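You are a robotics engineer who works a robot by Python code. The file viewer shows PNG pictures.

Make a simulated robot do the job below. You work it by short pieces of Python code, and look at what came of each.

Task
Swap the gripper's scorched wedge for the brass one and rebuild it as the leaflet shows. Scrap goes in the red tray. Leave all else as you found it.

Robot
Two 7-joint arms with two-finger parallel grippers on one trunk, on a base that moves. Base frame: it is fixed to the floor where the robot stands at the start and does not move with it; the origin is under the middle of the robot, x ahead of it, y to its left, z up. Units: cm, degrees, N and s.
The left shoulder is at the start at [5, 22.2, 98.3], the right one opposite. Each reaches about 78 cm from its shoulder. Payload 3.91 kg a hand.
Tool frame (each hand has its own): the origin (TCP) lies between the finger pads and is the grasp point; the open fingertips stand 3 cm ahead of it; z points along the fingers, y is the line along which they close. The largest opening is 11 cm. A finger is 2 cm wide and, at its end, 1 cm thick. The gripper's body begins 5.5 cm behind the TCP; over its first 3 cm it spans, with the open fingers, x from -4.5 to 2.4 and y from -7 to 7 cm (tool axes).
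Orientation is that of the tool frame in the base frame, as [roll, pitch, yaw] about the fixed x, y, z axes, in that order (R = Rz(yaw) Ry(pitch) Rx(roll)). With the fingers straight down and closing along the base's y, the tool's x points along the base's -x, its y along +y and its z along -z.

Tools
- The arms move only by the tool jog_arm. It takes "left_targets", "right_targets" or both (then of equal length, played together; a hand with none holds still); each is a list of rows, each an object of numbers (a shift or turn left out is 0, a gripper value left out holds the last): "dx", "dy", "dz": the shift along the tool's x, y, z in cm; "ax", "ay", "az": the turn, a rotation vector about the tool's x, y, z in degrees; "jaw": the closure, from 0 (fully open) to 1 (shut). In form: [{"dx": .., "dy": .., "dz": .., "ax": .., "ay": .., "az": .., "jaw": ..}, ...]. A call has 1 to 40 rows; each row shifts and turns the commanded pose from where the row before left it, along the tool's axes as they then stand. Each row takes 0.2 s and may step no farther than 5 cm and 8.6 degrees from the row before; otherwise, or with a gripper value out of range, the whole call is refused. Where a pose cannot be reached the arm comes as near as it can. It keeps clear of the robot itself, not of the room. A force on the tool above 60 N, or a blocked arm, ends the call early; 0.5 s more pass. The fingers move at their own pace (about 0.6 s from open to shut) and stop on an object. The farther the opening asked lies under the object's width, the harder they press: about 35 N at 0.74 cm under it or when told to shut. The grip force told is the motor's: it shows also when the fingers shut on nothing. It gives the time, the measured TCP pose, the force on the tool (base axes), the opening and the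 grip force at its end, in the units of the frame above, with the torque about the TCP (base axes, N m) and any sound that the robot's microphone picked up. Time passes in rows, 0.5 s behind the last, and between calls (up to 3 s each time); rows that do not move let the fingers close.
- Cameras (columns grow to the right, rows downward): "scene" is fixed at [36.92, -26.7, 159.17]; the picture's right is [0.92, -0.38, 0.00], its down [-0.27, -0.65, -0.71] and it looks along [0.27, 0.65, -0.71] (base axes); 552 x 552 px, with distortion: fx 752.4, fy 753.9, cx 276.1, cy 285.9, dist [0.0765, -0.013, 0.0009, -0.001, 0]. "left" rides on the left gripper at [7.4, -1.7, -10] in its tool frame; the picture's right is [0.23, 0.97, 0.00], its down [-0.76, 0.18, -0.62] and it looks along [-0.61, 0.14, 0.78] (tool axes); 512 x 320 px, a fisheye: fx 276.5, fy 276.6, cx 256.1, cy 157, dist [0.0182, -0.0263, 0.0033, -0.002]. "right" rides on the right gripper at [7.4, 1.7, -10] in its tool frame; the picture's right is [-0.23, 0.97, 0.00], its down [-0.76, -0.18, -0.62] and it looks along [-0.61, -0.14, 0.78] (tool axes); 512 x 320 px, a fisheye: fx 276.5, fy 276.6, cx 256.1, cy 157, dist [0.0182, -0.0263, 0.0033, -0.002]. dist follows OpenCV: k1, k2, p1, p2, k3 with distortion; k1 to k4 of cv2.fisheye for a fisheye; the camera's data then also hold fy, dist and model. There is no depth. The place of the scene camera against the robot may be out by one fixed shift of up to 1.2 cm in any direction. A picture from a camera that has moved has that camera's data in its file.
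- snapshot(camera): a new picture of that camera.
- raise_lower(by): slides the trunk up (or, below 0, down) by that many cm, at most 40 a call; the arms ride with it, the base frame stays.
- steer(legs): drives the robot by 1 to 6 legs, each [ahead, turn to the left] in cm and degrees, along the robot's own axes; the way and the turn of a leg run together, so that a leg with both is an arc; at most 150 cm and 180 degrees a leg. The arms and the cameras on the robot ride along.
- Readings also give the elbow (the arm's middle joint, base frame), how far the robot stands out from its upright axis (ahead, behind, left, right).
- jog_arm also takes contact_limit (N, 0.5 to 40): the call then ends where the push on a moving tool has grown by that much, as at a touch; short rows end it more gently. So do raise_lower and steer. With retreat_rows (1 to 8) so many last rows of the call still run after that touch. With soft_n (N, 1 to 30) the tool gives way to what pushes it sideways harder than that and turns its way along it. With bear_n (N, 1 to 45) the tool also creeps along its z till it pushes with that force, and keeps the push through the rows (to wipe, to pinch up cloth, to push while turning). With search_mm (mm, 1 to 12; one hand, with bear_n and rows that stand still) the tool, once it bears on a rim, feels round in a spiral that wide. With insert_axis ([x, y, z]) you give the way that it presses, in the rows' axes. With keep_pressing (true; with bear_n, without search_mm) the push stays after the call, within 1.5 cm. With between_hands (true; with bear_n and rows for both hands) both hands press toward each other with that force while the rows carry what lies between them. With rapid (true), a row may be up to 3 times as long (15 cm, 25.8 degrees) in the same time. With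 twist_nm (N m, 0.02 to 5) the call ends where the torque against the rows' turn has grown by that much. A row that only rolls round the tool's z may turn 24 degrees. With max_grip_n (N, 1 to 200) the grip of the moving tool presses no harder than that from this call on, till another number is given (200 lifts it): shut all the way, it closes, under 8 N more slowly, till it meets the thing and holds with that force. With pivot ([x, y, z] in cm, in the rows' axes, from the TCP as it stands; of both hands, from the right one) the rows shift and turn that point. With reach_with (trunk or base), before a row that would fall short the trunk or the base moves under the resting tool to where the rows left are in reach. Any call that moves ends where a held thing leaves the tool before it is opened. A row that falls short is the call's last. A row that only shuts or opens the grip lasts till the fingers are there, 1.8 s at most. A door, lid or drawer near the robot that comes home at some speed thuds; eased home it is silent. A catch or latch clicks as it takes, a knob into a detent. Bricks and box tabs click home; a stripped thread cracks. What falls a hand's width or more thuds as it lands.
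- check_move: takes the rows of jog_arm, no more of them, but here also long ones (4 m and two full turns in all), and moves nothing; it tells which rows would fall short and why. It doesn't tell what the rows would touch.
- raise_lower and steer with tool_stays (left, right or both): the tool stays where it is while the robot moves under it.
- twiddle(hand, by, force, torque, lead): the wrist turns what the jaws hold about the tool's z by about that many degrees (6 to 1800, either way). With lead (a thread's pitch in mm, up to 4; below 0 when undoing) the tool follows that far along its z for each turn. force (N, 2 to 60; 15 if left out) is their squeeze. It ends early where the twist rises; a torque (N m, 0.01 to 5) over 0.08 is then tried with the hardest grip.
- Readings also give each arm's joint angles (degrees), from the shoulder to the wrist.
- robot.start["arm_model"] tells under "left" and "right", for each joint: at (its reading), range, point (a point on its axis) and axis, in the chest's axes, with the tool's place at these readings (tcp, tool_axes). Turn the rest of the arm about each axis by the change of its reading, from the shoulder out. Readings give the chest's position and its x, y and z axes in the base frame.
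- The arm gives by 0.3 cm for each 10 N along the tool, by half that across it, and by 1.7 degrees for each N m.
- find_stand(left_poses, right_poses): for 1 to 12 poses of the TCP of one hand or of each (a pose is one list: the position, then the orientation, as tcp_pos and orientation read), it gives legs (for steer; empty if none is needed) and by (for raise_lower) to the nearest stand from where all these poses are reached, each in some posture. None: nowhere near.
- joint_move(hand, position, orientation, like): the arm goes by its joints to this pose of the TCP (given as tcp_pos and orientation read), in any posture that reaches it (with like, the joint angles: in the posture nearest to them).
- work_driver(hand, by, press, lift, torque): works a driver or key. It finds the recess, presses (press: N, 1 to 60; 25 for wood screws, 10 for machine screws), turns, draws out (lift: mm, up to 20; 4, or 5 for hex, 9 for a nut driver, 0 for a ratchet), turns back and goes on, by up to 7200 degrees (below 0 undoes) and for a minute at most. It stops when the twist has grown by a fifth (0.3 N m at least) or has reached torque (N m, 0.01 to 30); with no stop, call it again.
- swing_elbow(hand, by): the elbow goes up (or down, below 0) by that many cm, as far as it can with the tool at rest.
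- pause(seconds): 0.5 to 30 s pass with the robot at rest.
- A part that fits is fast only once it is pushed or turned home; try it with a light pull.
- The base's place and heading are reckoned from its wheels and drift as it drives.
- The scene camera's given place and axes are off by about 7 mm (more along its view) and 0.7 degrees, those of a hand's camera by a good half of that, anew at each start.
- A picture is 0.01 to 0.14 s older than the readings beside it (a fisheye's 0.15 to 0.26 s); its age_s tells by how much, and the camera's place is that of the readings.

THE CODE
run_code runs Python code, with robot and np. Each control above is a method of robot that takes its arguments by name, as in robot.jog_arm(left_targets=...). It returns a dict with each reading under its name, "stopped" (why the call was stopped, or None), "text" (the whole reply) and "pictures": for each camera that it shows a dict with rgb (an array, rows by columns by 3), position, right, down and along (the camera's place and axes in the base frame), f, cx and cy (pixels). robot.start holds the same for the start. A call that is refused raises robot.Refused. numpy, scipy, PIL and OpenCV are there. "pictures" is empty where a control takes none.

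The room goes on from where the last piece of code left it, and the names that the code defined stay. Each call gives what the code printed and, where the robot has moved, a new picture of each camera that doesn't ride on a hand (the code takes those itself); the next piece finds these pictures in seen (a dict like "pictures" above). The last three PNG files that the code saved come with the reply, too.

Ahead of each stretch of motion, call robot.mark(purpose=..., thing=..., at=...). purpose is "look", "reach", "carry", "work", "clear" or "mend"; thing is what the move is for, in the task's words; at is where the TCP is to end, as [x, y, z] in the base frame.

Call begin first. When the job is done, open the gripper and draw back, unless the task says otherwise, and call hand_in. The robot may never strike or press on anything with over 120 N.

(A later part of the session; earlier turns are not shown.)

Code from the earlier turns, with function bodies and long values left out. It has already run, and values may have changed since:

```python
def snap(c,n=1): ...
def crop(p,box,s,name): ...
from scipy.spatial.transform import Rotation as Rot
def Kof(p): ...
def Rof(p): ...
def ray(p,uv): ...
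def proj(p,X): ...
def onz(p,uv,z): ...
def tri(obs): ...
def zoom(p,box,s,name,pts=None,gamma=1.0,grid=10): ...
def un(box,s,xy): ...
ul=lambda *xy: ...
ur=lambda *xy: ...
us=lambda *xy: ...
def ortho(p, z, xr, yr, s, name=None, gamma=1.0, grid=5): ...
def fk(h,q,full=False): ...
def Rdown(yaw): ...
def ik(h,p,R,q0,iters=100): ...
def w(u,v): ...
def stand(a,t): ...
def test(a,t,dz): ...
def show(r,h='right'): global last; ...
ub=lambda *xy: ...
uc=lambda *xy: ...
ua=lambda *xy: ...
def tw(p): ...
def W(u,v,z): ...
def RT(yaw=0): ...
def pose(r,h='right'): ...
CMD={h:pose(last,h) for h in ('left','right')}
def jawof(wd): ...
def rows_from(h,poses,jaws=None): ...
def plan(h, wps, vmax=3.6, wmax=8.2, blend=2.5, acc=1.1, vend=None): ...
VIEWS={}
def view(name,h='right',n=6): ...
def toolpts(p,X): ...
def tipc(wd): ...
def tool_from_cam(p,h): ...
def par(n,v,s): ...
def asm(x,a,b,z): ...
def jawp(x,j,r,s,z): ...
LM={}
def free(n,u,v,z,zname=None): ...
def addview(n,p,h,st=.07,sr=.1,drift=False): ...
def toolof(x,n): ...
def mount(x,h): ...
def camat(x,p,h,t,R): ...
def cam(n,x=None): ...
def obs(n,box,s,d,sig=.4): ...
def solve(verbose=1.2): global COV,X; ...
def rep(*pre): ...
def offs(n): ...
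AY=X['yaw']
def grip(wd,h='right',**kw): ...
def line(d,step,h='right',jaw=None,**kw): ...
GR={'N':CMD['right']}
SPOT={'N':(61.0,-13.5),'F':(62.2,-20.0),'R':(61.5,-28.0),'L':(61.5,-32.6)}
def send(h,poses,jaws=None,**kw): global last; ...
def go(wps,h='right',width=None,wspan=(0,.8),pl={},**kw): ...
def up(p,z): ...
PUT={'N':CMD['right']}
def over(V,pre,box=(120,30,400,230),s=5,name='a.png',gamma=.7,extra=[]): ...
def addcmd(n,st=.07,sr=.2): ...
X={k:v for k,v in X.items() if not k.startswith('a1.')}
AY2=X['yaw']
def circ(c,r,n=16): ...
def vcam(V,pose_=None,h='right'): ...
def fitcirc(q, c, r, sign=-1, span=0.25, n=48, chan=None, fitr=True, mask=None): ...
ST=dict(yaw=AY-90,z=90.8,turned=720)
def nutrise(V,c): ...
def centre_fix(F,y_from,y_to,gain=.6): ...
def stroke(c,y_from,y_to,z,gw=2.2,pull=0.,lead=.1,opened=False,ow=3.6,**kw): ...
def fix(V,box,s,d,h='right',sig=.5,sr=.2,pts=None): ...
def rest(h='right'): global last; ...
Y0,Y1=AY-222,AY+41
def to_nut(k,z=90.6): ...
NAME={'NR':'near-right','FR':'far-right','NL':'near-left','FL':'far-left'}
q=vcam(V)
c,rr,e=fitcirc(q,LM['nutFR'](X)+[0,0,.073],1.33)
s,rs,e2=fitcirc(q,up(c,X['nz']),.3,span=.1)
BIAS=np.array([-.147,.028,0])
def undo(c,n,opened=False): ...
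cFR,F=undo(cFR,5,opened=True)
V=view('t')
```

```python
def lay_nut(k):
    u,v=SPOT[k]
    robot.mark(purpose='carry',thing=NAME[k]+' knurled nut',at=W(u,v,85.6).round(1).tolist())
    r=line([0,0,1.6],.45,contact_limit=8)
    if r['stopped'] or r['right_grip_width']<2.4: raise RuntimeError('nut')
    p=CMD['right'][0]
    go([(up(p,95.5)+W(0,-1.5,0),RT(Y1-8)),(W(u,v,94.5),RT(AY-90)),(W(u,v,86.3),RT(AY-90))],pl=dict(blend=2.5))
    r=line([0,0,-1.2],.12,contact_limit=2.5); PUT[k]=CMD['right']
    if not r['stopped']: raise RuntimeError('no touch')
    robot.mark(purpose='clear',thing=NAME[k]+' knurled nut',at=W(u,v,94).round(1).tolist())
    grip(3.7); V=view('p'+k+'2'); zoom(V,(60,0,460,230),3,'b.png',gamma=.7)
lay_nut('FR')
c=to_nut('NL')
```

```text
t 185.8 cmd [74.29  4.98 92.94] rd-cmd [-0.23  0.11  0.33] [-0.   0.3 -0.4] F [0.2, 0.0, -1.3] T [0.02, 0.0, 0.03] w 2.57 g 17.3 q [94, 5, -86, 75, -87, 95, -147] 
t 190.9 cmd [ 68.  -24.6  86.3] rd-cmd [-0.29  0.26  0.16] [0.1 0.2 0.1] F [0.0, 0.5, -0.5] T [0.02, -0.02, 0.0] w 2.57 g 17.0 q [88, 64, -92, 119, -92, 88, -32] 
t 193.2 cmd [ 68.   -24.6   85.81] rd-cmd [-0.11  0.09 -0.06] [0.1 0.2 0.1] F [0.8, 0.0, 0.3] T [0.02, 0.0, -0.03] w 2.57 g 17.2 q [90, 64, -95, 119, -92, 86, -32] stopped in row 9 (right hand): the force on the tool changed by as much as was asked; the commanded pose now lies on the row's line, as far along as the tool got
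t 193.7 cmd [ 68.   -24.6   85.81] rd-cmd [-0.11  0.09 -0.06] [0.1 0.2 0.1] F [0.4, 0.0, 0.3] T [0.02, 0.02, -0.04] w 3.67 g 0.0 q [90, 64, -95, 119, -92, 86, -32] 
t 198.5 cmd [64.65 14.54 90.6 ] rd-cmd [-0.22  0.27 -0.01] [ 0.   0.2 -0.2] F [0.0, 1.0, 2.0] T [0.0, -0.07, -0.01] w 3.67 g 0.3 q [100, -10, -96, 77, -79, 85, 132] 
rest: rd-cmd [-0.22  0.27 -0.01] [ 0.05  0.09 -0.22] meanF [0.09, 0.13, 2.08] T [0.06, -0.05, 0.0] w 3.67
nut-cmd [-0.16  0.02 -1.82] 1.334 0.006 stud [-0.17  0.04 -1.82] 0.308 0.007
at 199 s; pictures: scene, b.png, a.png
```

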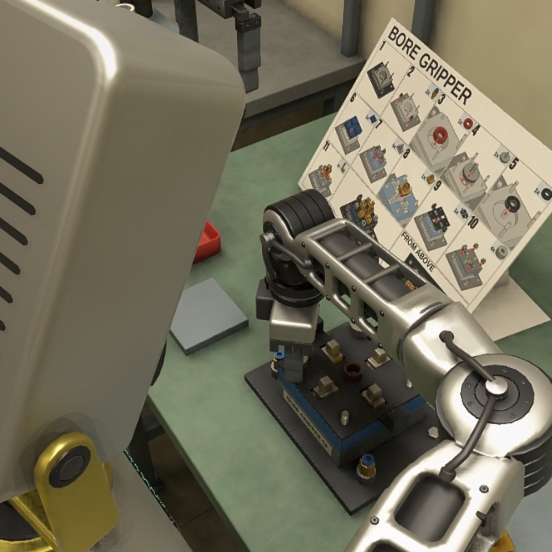

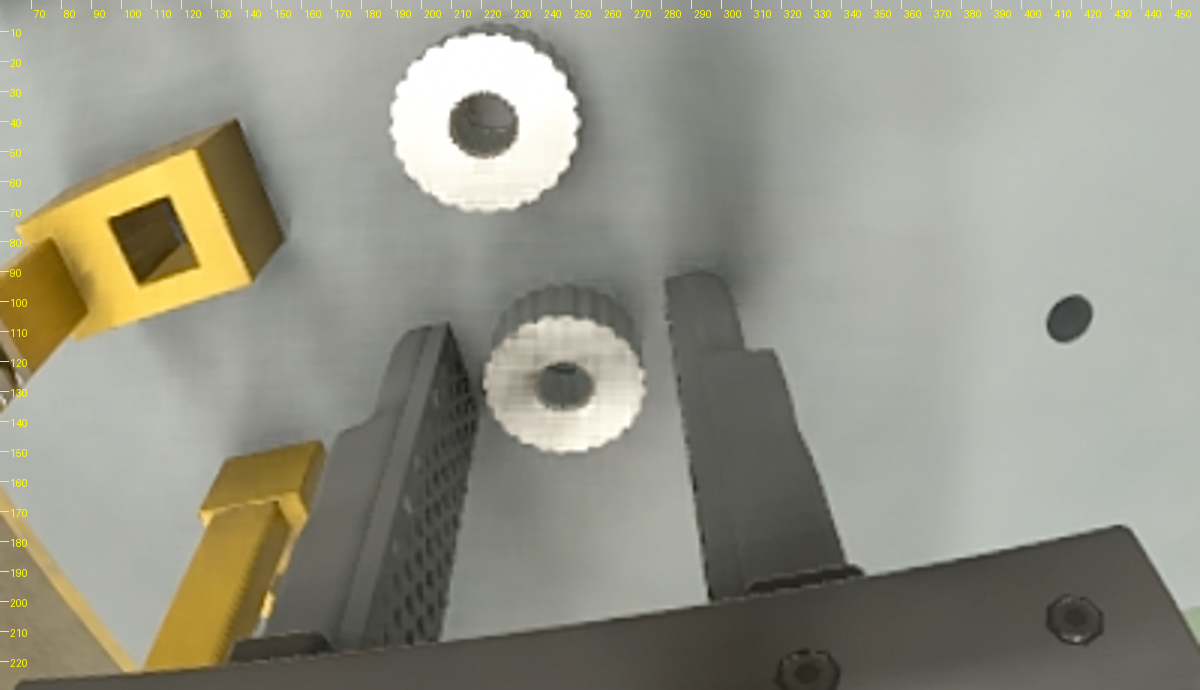

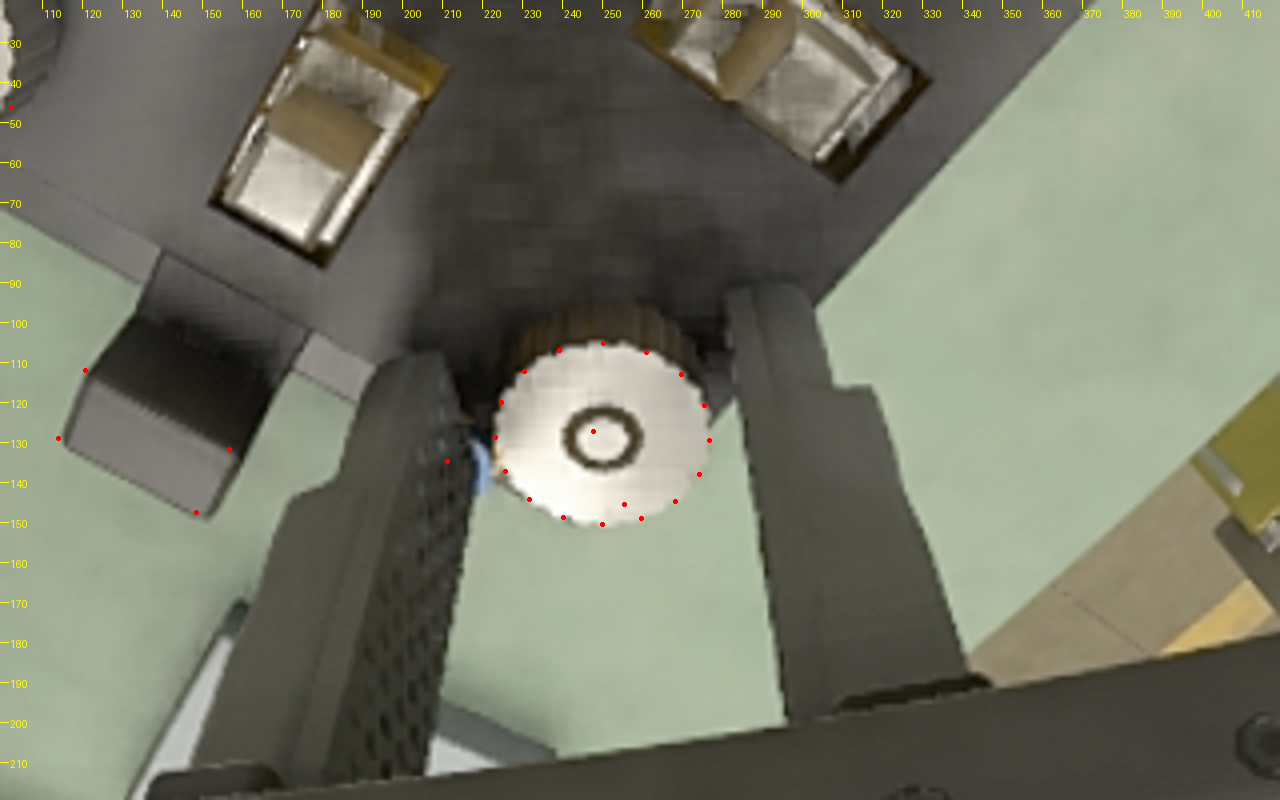

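```python
def true_c(c): return c-CMD['right'][1]@BIAS
cNL=true_c(c); print(tw(cNL))
robot.mark(purpose='work',thing='near-left knurled nut',at=up(cNL,91.5).round(1).tolist())
r=stroke(cNL,Y0,Y1,90.8,gw=1.85)
if np.linalg.norm(r['right_contact_force'])<10:
    cNL,F=undo(cNL,5)
V=view('t'); over(V,('nut','fit','cover'),box=(140,30,400,220),s=4)
```

```text
[64.62 14.49 88.78]
t 202.7 cmd [64.62 14.49 90.87] rd-cmd [-0.19  0.13 -0.14] [-0.2  0.2 -0.1] F [-0.6, 1.1, -3.5] T [-0.04, -0.21, 0.05] w 2.49 g 34.5 q [93, -10, -89, 77, -87, 91, -130] 
t 209.2 cmd [64.62 14.49 90.95] rd-cmd [-0.15  0.07  0.05] [-0.2  0.3 -0.1] F [0.5, -0.3, 0.6] T [0.01, -0.01, 0.07] w 2.59 g 17.7 q [94, -10, -89, 77, -86, 92, -130] 
t 215.4 cmd [64.62 14.49 91.02] rd-cmd [-0.15  0.07 -0.04] [ 0.1  0.1 -0.1] F [2.8, -0.8, 0.0] T [-0.09, -0.07, 0.01] w 2.6 g 17.3 q [94, -10, -89, 77, -87, 92, -130] 
t 221.6 cmd [64.62 14.49 91.09] rd-cmd [-0.23  0.15  0.05] [-0.2  0.2  0.3] F [-1.6, -2.8, -1.6] T [-0.06, 0.02, -0.03] w 2.59 g 16.3 q [94, -10, -89, 77, -86, 92, -131] 
t 227.7 cmd [64.61 14.47 91.17] rd-cmd [-0.16  0.27  0.04] [-0.4  0.2  0.3] F [-1.4, -2.9, -0.1] T [-0.05, -0.15, -0.02] w 2.58 g 17.0 q [94, -10, -88, 77, -86, 92, -131] 
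t 234.1 cmd [64.6  14.45 91.54] rd-cmd [-0.13  0.25  0.06] [-0.   0.3 -0. ] F [0.0, 0.2, 0.1] T [0.02, 0.01, 0.0] w 2.59 g 16.9 q [94, -10, -88, 77, -86, 92, -131] 
turned 1578 c [64.6  14.45 88.78]
at 234 s; pictures: scene, a.png
```

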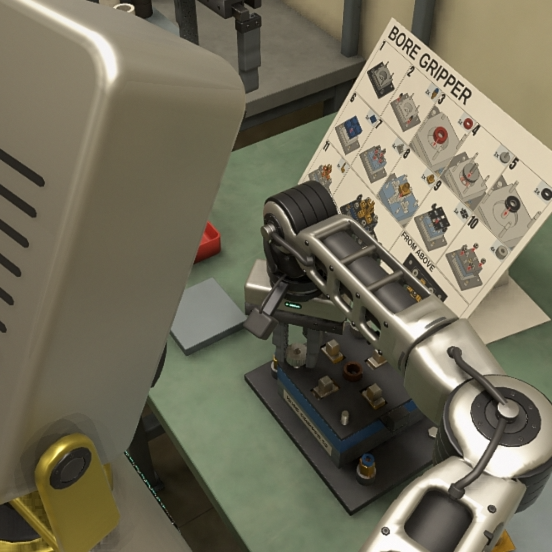

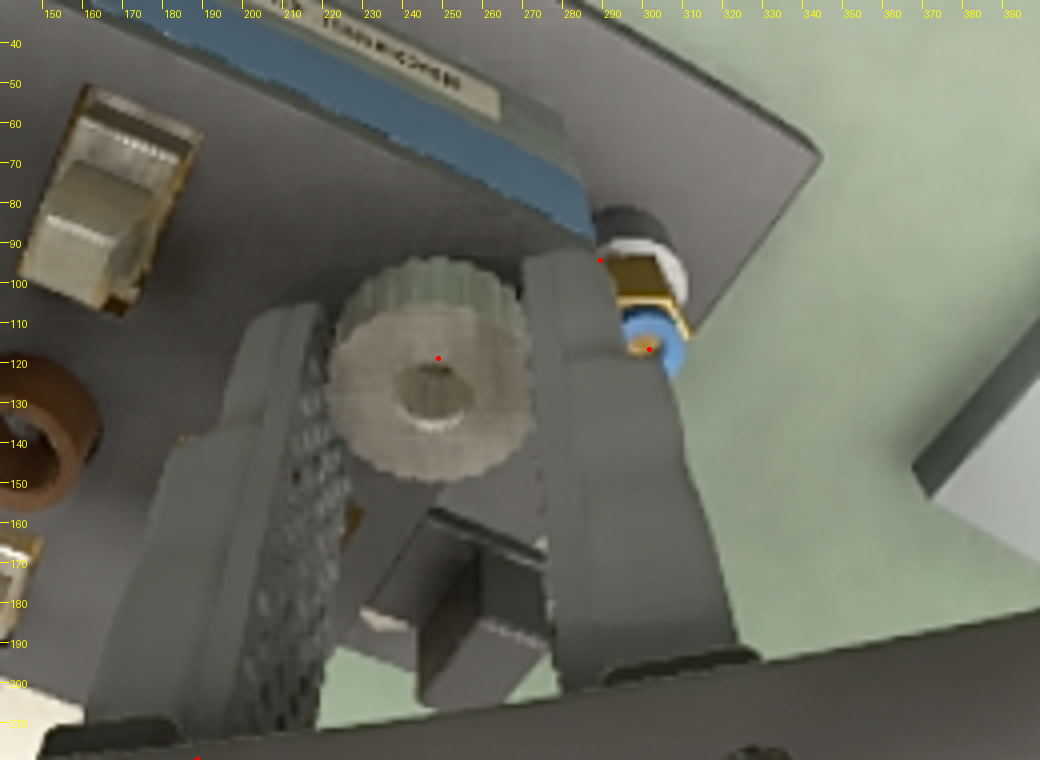

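```python
lay_nut('NL')
c=to_nut('FL',90.8)
```

```text
t 235.3 cmd [64.6  14.45 93.14] rd-cmd [-0.34  0.26  0.19] [-0.   0.3 -0.2] F [-0.3, 1.3, -0.6] T [0.01, -0.02, 0.01] w 2.59 g 16.7 q [96, -10, -86, 76, -85, 94, -131] 
t 240.4 cmd [ 68.  -29.2  86.3] rd-cmd [-0.18  0.2   0.19] [0.2 0.4 0.3] F [0.4, -0.1, 0.1] T [0.0, 0.01, 0.01] w 2.59 g 16.8 q [87, 72, -90, 118, -92, 88, -41] 
t 242.5 cmd [ 68.   -29.2   85.92] rd-cmd [-0.43  0.14 -0.06] [0.2 0.4 0.3] F [-0.6, -0.1, 0.2] T [-0.01, -0.04, -0.03] w 2.59 g 17.5 q [86, 72, -91, 118, -93, 87, -41] stopped in row 8 (right hand): the force on the tool changed by as much as was asked; the commanded pose now lies on the row's line, as far along as the tool got
t 243.1 cmd [ 68.   -29.2   85.92] rd-cmd [-0.44  0.15 -0.06] [0.2 0.4 0.3] F [0.0, -1.0, 0.3] T [0.01, -0.03, -0.02] w 3.65 g 0.1 q [86, 72, -91, 118, -93, 87, -41] 
t 247.7 cmd [74.29 14.62 90.8 ] rd-cmd [-0.41  0.13 -0.22] [0.1 0.4 0.1] F [0.2, 0.6, -0.7] T [0.01, 0.0, -0.03] w 3.65 g 0.1 q [95, -15, -93, 50, -84, 90, 110] 
rest: rd-cmd [-0.41  0.13 -0.18] [0.12 0.39 0.18] meanF [0.18, -0.23, 0.34] T [-0.02, -0.01, 0.02] w 3.65
nut-cmd [-0.19  0.14 -2.02] 1.34 0.01 stud [-0.2   0.16 -2.02] 0.31 0.005
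at 248 s; pictures: scene, b.png, a.png
```

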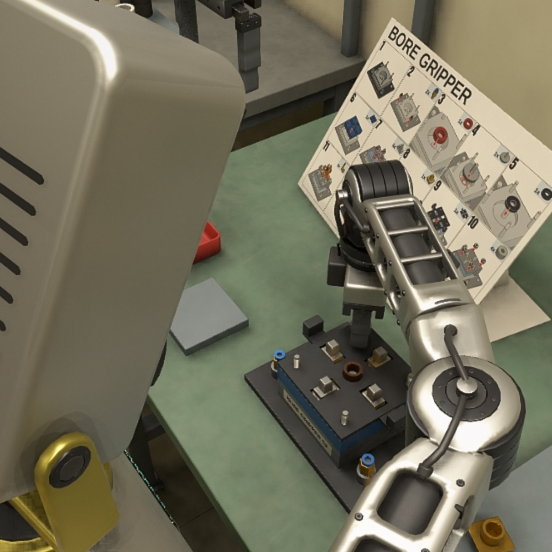

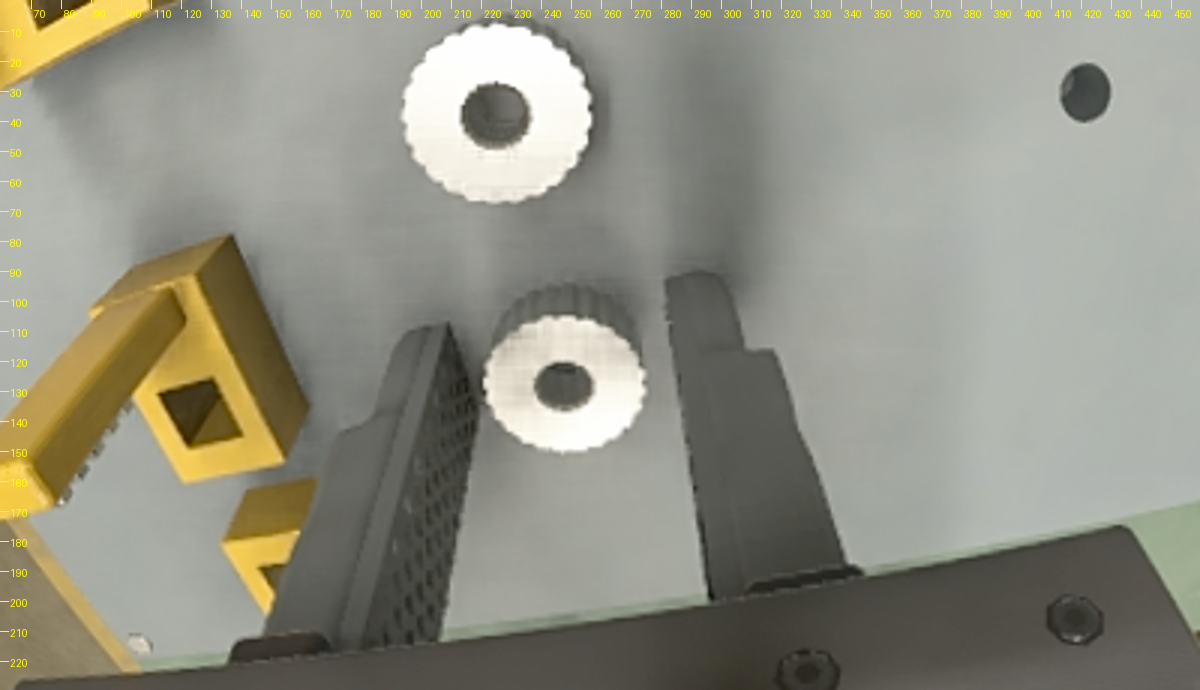

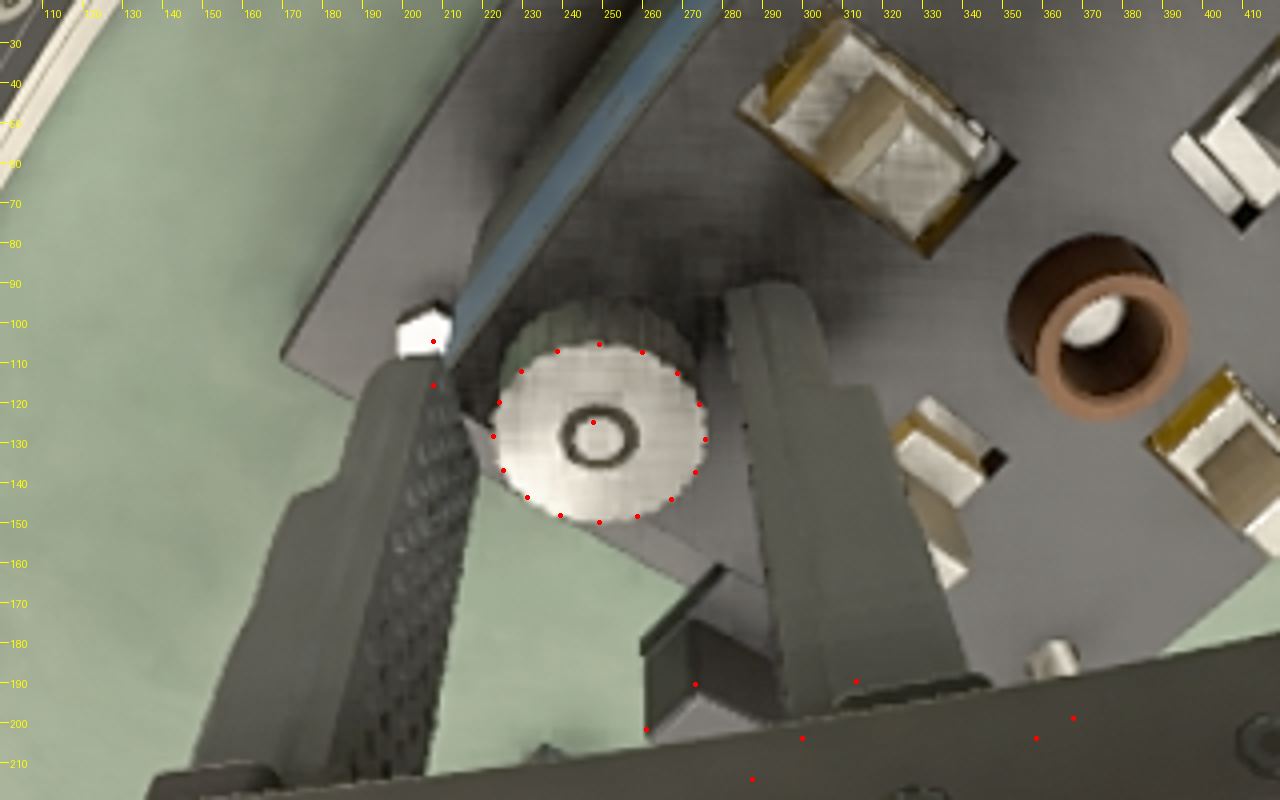

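```python
cFL=true_c(c)+CMD['right'][1]@[.06,0,0]; print(tw(cFL))
robot.mark(purpose='work',thing='far-left knurled nut',at=up(cFL,91.6).round(1).tolist())
r=stroke(cFL,Y0,Y1,90.85,gw=1.85)
if np.linalg.norm(r['right_contact_force'])<10:
    cFL,F=undo(cFL,5)
V=view('t'); over(V,('nut','fit','cover'),box=(140,30,400,220),s=4)
```

```text
[74.27 14.65 88.78]
t 251.5 cmd [74.27 14.65 90.92] rd-cmd [-0.23  0.04 -0.26] [-0.3  0.1 -0. ] F [0.0, -3.5, 2.2] T [-0.05, -0.21, -0.04] w 2.54 g 34.5 q [93, -15, -90, 50, -87, 92, -152] 
t 258.1 cmd [74.27 14.65 91.  ] rd-cmd [-0.24  0.07  0.01] [-0.3  0.2  0.1] F [-2.3, -5.5, 0.0] T [-0.11, 0.07, -0.03] w 2.62 g 17.0 q [93, -16, -90, 50, -87, 92, -153] 
t 264.4 cmd [74.25 14.61 91.07] rd-cmd [-0.27  0.08 -0.05] [-0.2  0.2 -0. ] F [-2.3, -6.4, 1.8] T [-0.13, 0.01, -0.07] w 2.56 g 17.3 q [94, -15, -90, 50, -86, 92, -152] 
t 271.0 cmd [74.22 14.57 91.14] rd-cmd [-0.2   0.16 -0.13] [-0.3  0.1 -0. ] F [-0.9, -3.2, -1.7] T [0.0, 0.01, -0.01] w 2.56 g 16.0 q [94, -16, -90, 49, -86, 92, -152] 
t 277.2 cmd [74.21 14.55 91.22] rd-cmd [-0.15  0.2  -0.09] [-0.4  0.2 -0.2] F [-0.4, -2.8, 0.2] T [-0.16, -0.02, -0.04] w 2.56 g 16.9 q [94, -15, -90, 50, -86, 92, -152] 
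t 283.8 cmd [74.21 14.55 91.59] rd-cmd [-0.2   0.09 -0.1 ] [-0.1  0.2 -0. ] F [-0.5, -3.4, -1.2] T [-0.08, 0.06, 0.03] w 2.58 g 16.4 q [94, -15, -90, 49, -86, 92, -153] 
turned 1578 c [74.2  14.53 88.78]
at 284 s; pictures: scene, a.png
```

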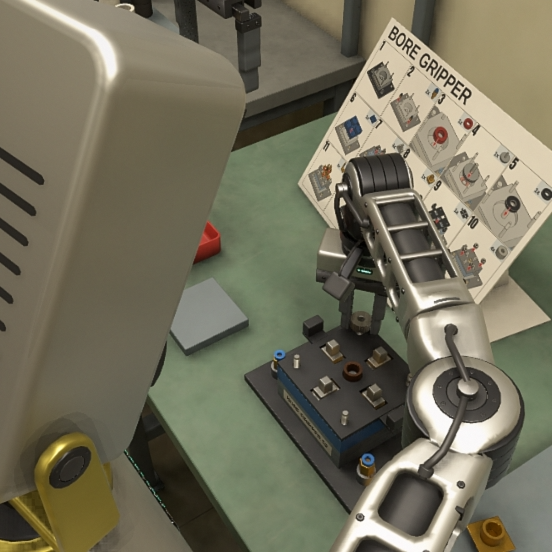

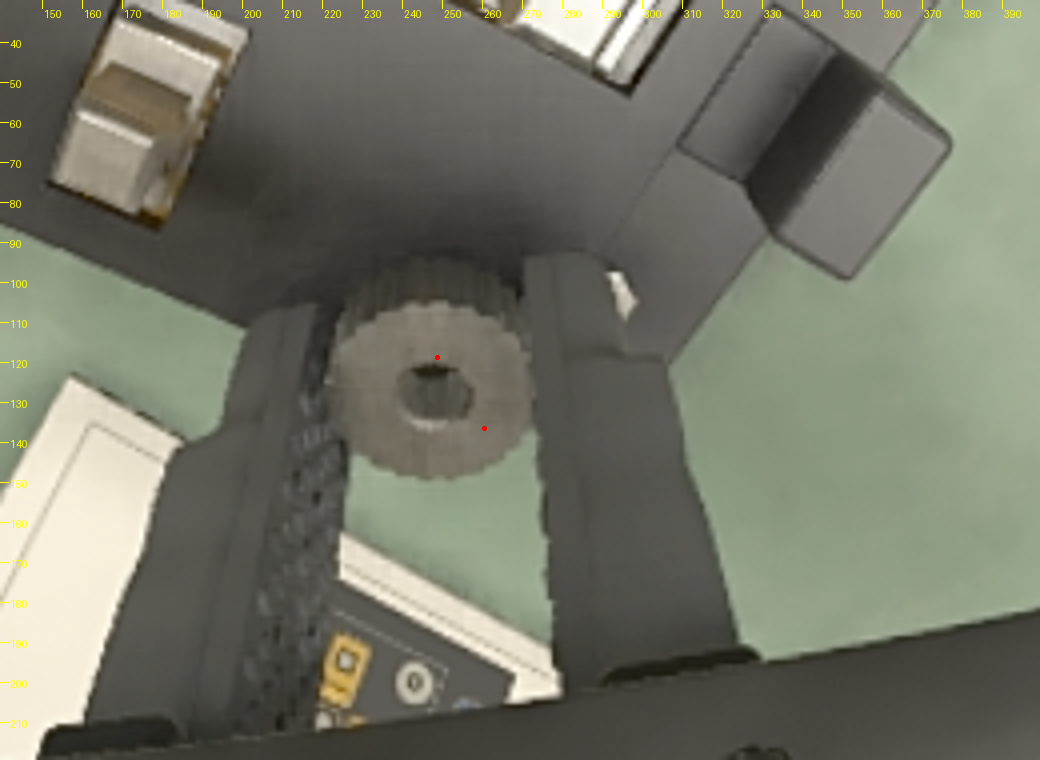

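```python
lay_nut('FL')
lug=asm(X,0,-(X['li']+X['lo'])/2,90.8); print(tw(lug))
robot.mark(purpose='reach',thing='cover of the gripper',at=lug.round(1).tolist())
go([(up(CMD['right'][0],95),RT(AY-82)),(up(lug,98.5),RT(AY2)),(up(lug,96),RT(AY2))],width=2.7,wspan=(.25,.8))
rest(); V=view('c0'); over(V,('nut','fit','cover','lug','hex','plate'),box=(130,0,512,220),s=3)
S2=snap('scene',6); crop(S2,(255,305,455,465),5,'s.png')
```

```text
t 285.0 cmd [74.21 14.55 93.19] rd-cmd [-0.11  0.35 -0.02] [0.1 0.3 0.1] F [-0.5, 0.0, -0.3] T [0.0, -0.01, -0.01] w 2.58 g 16.6 q [96, -16, -89, 49, -85, 93, -153] 
t 289.8 cmd [ 68.  -33.8  86.3] rd-cmd [-0.14  0.18 -0.03] [0.1 0.4 0.2] F [-0.1, 0.1, -0.7] T [0.0, 0.0, -0.06] w 2.58 g 17.1 q [88, 77, -92, 114, -92, 86, -49] 
t 291.9 cmd [ 68.   -33.8   85.87] rd-cmd [-0.16  0.26 -0.06] [0.1 0.4 0.2] F [-0.1, 0.1, 1.1] T [0.0, -0.01, -0.04] w 2.58 g 17.5 q [87, 77, -93, 115, -92, 86, -49] stopped in row 8 (right hand): the force on the tool changed by as much as was asked; the commanded pose now lies on the row's line, as far along as the tool got
t 292.4 cmd [ 68.   -33.8   85.87] rd-cmd [-0.17  0.26 -0.06] [0.1 0.4 0.2] F [0.3, -0.5, 0.1] T [-0.02, -0.01, -0.01] w 3.68 g 0.2 q [87, 77, -93, 115, -92, 86, -49] 
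[69.58  1.57 90.8 ]
t 296.3 cmd [69.58  1.57 96.  ] rd-cmd [-0.19  0.24 -0.24] [-0.1  0.3  0.2] F [0.2, 0.1, -0.5] T [-0.01, -0.03, -0.02] w 2.68 g 0.0 q [96, 14, -84, 92, -83, 97, -98] 
rest: rd-cmd [-0.19  0.24 -0.23] [-0.15  0.28  0.22] meanF [-0.34, -0.09, -0.23] T [0.01, 0.0, 0.02] w 2.68
at 297 s; pictures: scene, b.png, a.png, s.png
```

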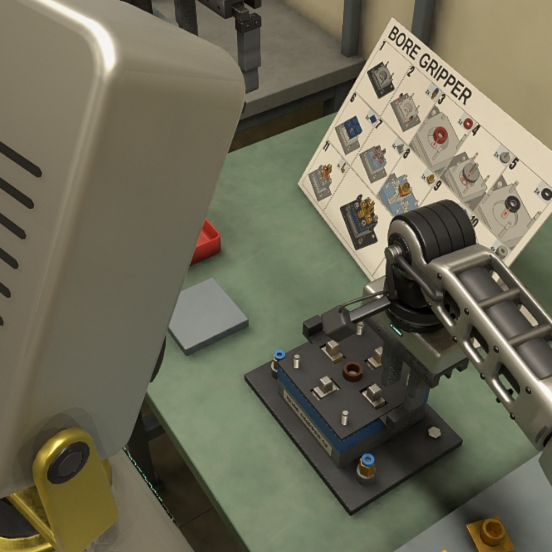

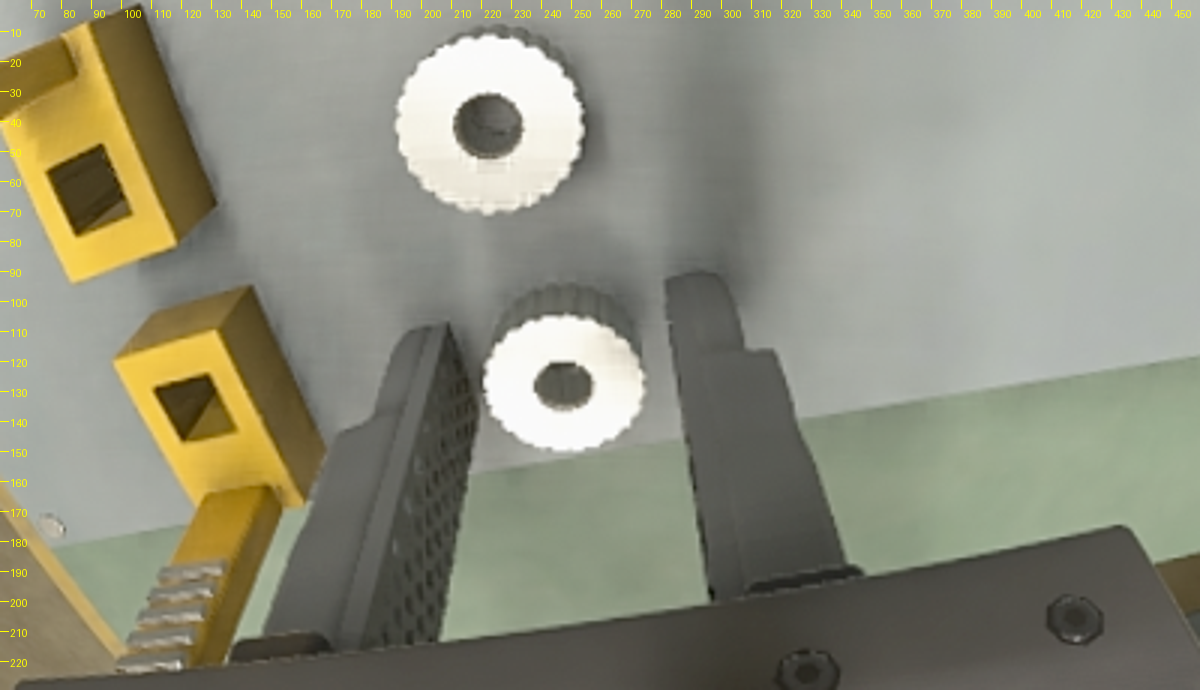

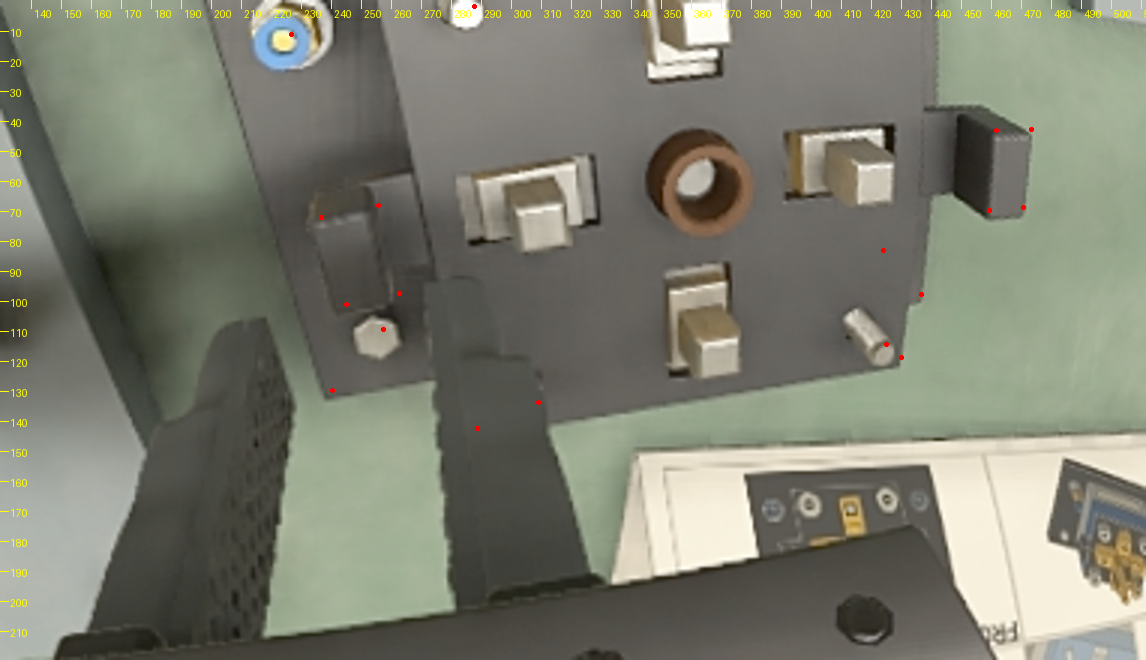

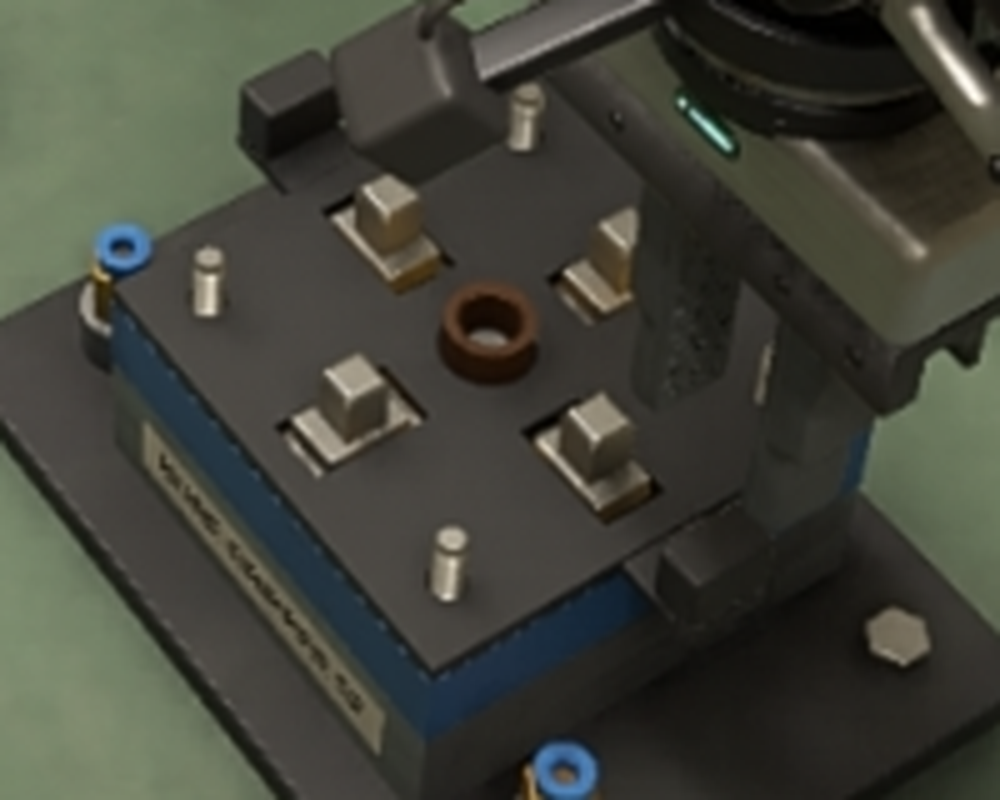

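```python
fx=fix(VIEWS['c0'],(130,0),3,{'fitR':(282,40),'hexR':(376,336),'plateFR':(326,399),'nutFL':(881,353),'coverFL':(899,366),'plateFL':(920,302),'lugLFo':(1021,218),'lugLNo':(1031,136),'lugLFi':(986,219)})
CMD['right']=(fx[0],Rot.from_rotvec([0,.1,.15],degrees=True).as_matrix()@CMD['right'][1])
go([(lug+W(-.05,0,.1),RT(AY2))],pl=dict(vmax=2,acc=.8))
rest(); V=view('c1'); over(V,('nut','fit','cover','lug','hex','plate'),box=(160,0,512,220),s=3)
```

```text
fix: actual-cmd [-0.01  0.27 -0.2 ] rot [-0.14  0.33  0.21] res [-0.0, 0.2, 0.2, 0.1, -0.1, -0.4, 0.4, 0.4, -0.4, 0.1, -0.2, 0.1, 0.2, -0.7, -0.4, 0.3, 0.4, -0.2]
t 298.4 cmd [69.53  1.57 90.9 ] rd-cmd [-0.12  0.09  0.  ] [-0.2  0.3  0.2] F [0.5, 0.5, -0.1] T [0.02, -0.02, -0.01] w 2.68 g 0.0 q [92, 15, -88, 94, -88, 92, -97] 
rest: rd-cmd [-0.1   0.08  0.  ] [-0.15  0.28  0.22] meanF [-0.11, 0.0, 0.19] T [-0.01, 0.01, 0.01] w 2.68
at 299 s; pictures: scene, a.png
```

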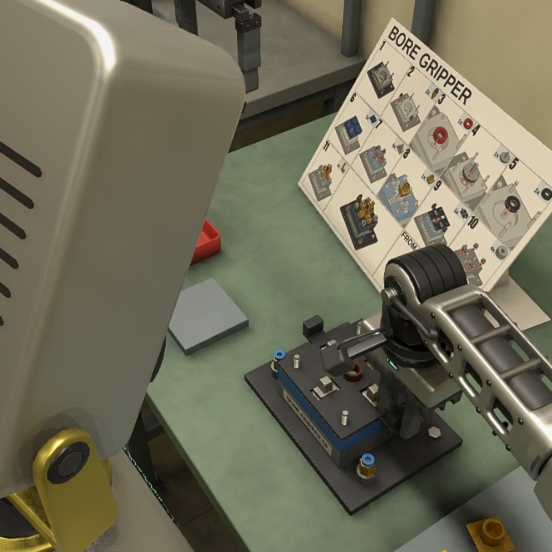

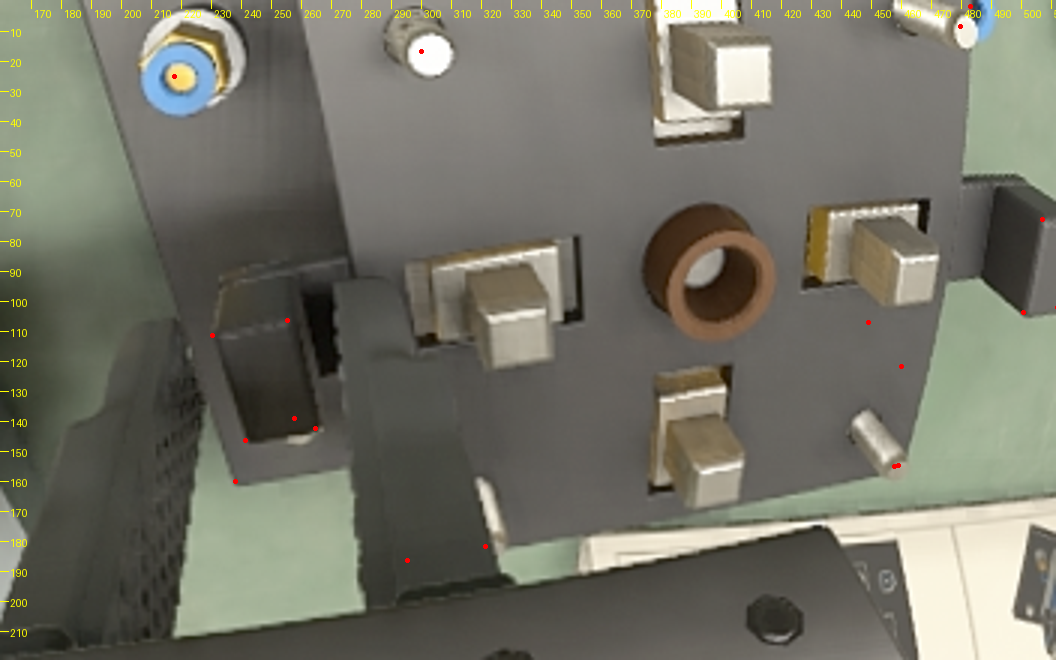

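```python
robot.mark(purpose='work',thing='cover of the gripper',at=(lug+[0,0,3.3]).round(1).tolist())
send('right',[(CMD['right'][0]+W(0,.04,0),CMD['right'][1])],[1.0]); GR['cover']=CMD['right']
rest(); view('c2')
r=line([0,0,1.0],.25,contact_limit=12)
rest(); V=view('c3')
a=zoom(VIEWS['c2'],(190,0,512,200),3,'a.png',gamma=.7); b=zoom(V,(190,0,512,200),3,'b.png',gamma=.7)
crop(snap('scene',4),(255,305,455,465),5,'s.png')
```

```text
t 299.4 cmd [69.53  1.61 90.9 ] rd-cmd [-0.08  0.08  0.  ] [-0.1  0.3  0.2] F [-0.8, -1.1, -0.3] T [0.14, -0.05, 0.07] w 1.35 g 34.4 q [92, 15, -88, 94, -88, 92, -97] 
rest: rd-cmd [-0.06  0.08  0.  ] [-0.06  0.29  0.22] meanF [-0.95, -1.65, 0.13] T [0.02, -0.32, 0.04] w 1.35
t 301.2 cmd [69.53  1.61 91.9 ] rd-cmd [-0.11  0.11 -0.3 ] [-1.3  0.2  0.1] F [-0.8, 0.3, -7.5] T [-0.63, -0.1, 0.06] w 1.37 g 35.3 q [93, 14, -88, 93, -87, 94, -97] 
rest: rd-cmd [-0.17  0.04 -0.24] [-1.15  0.19  0.13] meanF [-0.38, 2.32, -8.17] T [-0.58, -0.14, -0.03] w 1.37
at 302 s; pictures: scene, a.png, b.png, s.png
```

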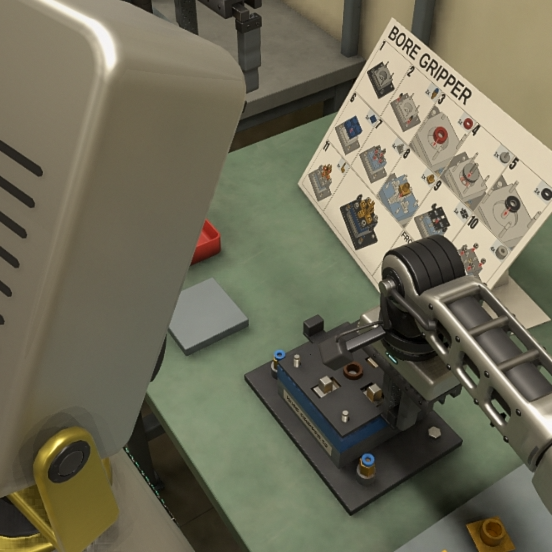

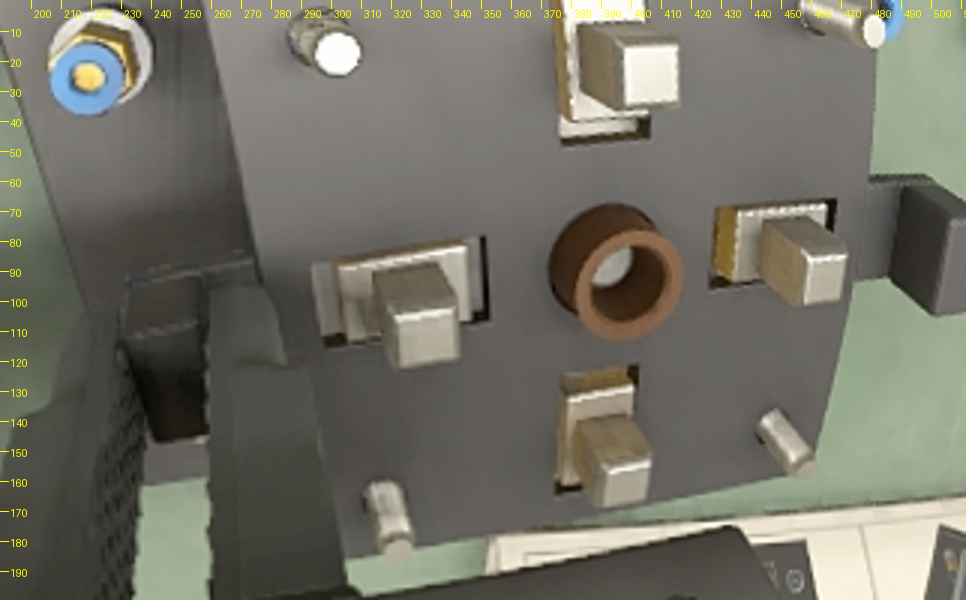

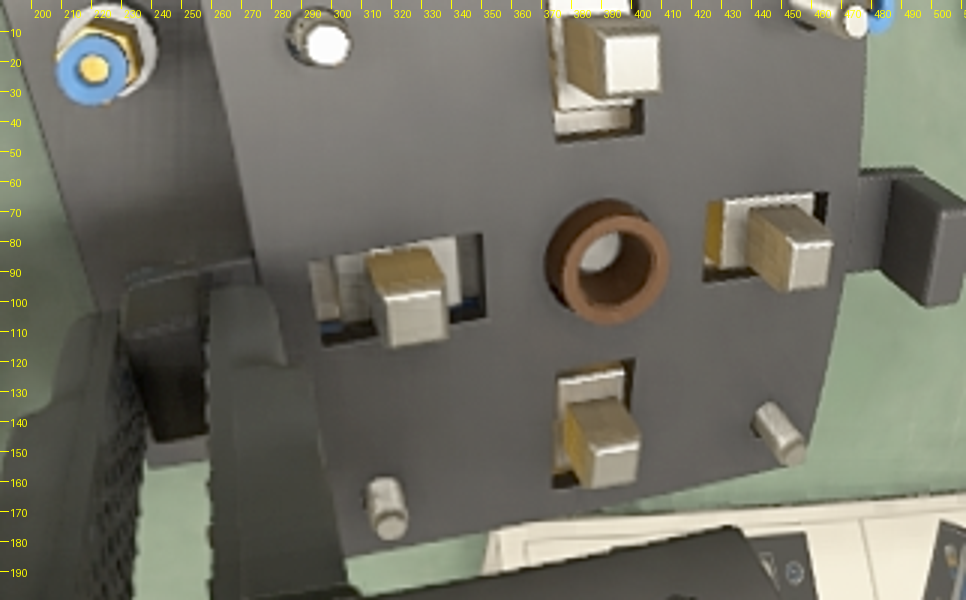

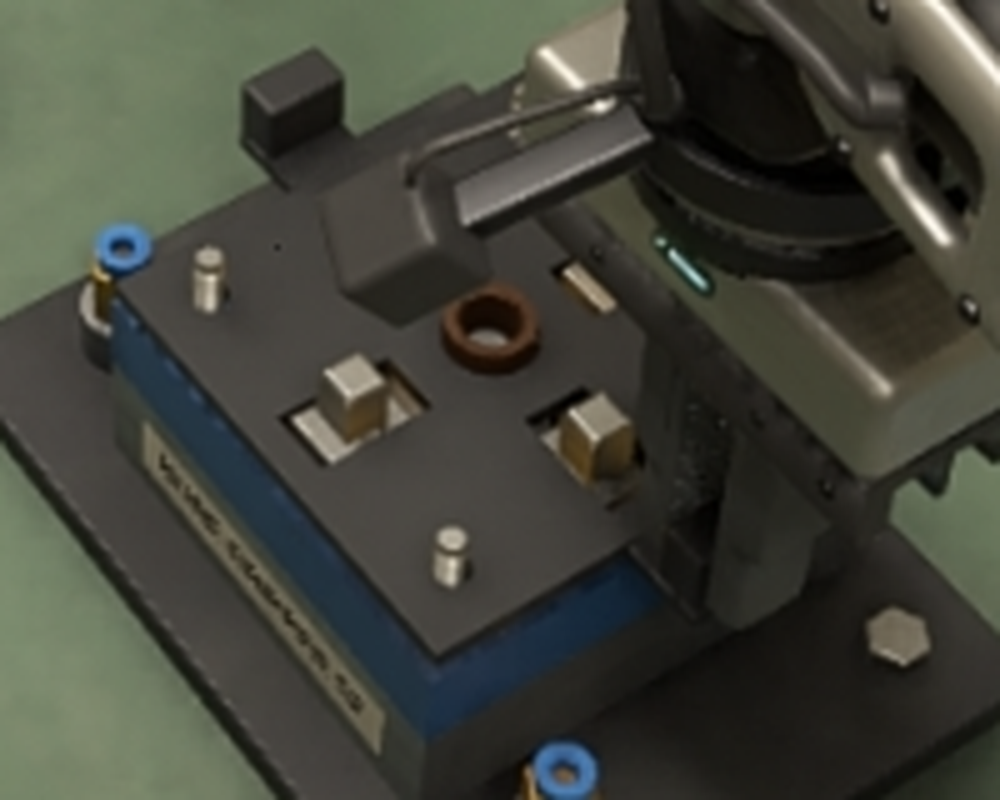

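```python
def tilt(R,about_u=0,about_v=0):
    return Rot.from_rotvec(W(about_u,about_v,0),degrees=True).as_matrix()@R
p,R=CMD['right']
send('right',[(p+W(0,-.06,0)*(i+1)/5,tilt(R,2.4*(i+1)/5)) for i in range(5)])
rest(); V=view('c4'); zoom(V,(190,0,512,200),3,'b.png',gamma=.7)
crop(snap('scene',4),(255,305,455,465),5,'s.png')
```

```text
t 302.8 cmd [69.53  1.55 91.9 ] rd-cmd [-0.17  0.05 -0.15] [-1.4 -0.   0.2] F [-1.4, 3.3, -8.8] T [-0.59, -0.14, -0.03] w 1.42 g 35.5 q [92, 16, -87, 95, -87, 92, -97] 
rest: rd-cmd [-0.16  0.04 -0.14] [-1.22 -0.    0.13] meanF [-1.15, 2.54, -8.14] T [-0.58, -0.1, -0.03] w 1.44
at 303 s; pictures: scene, b.png, s.png
```

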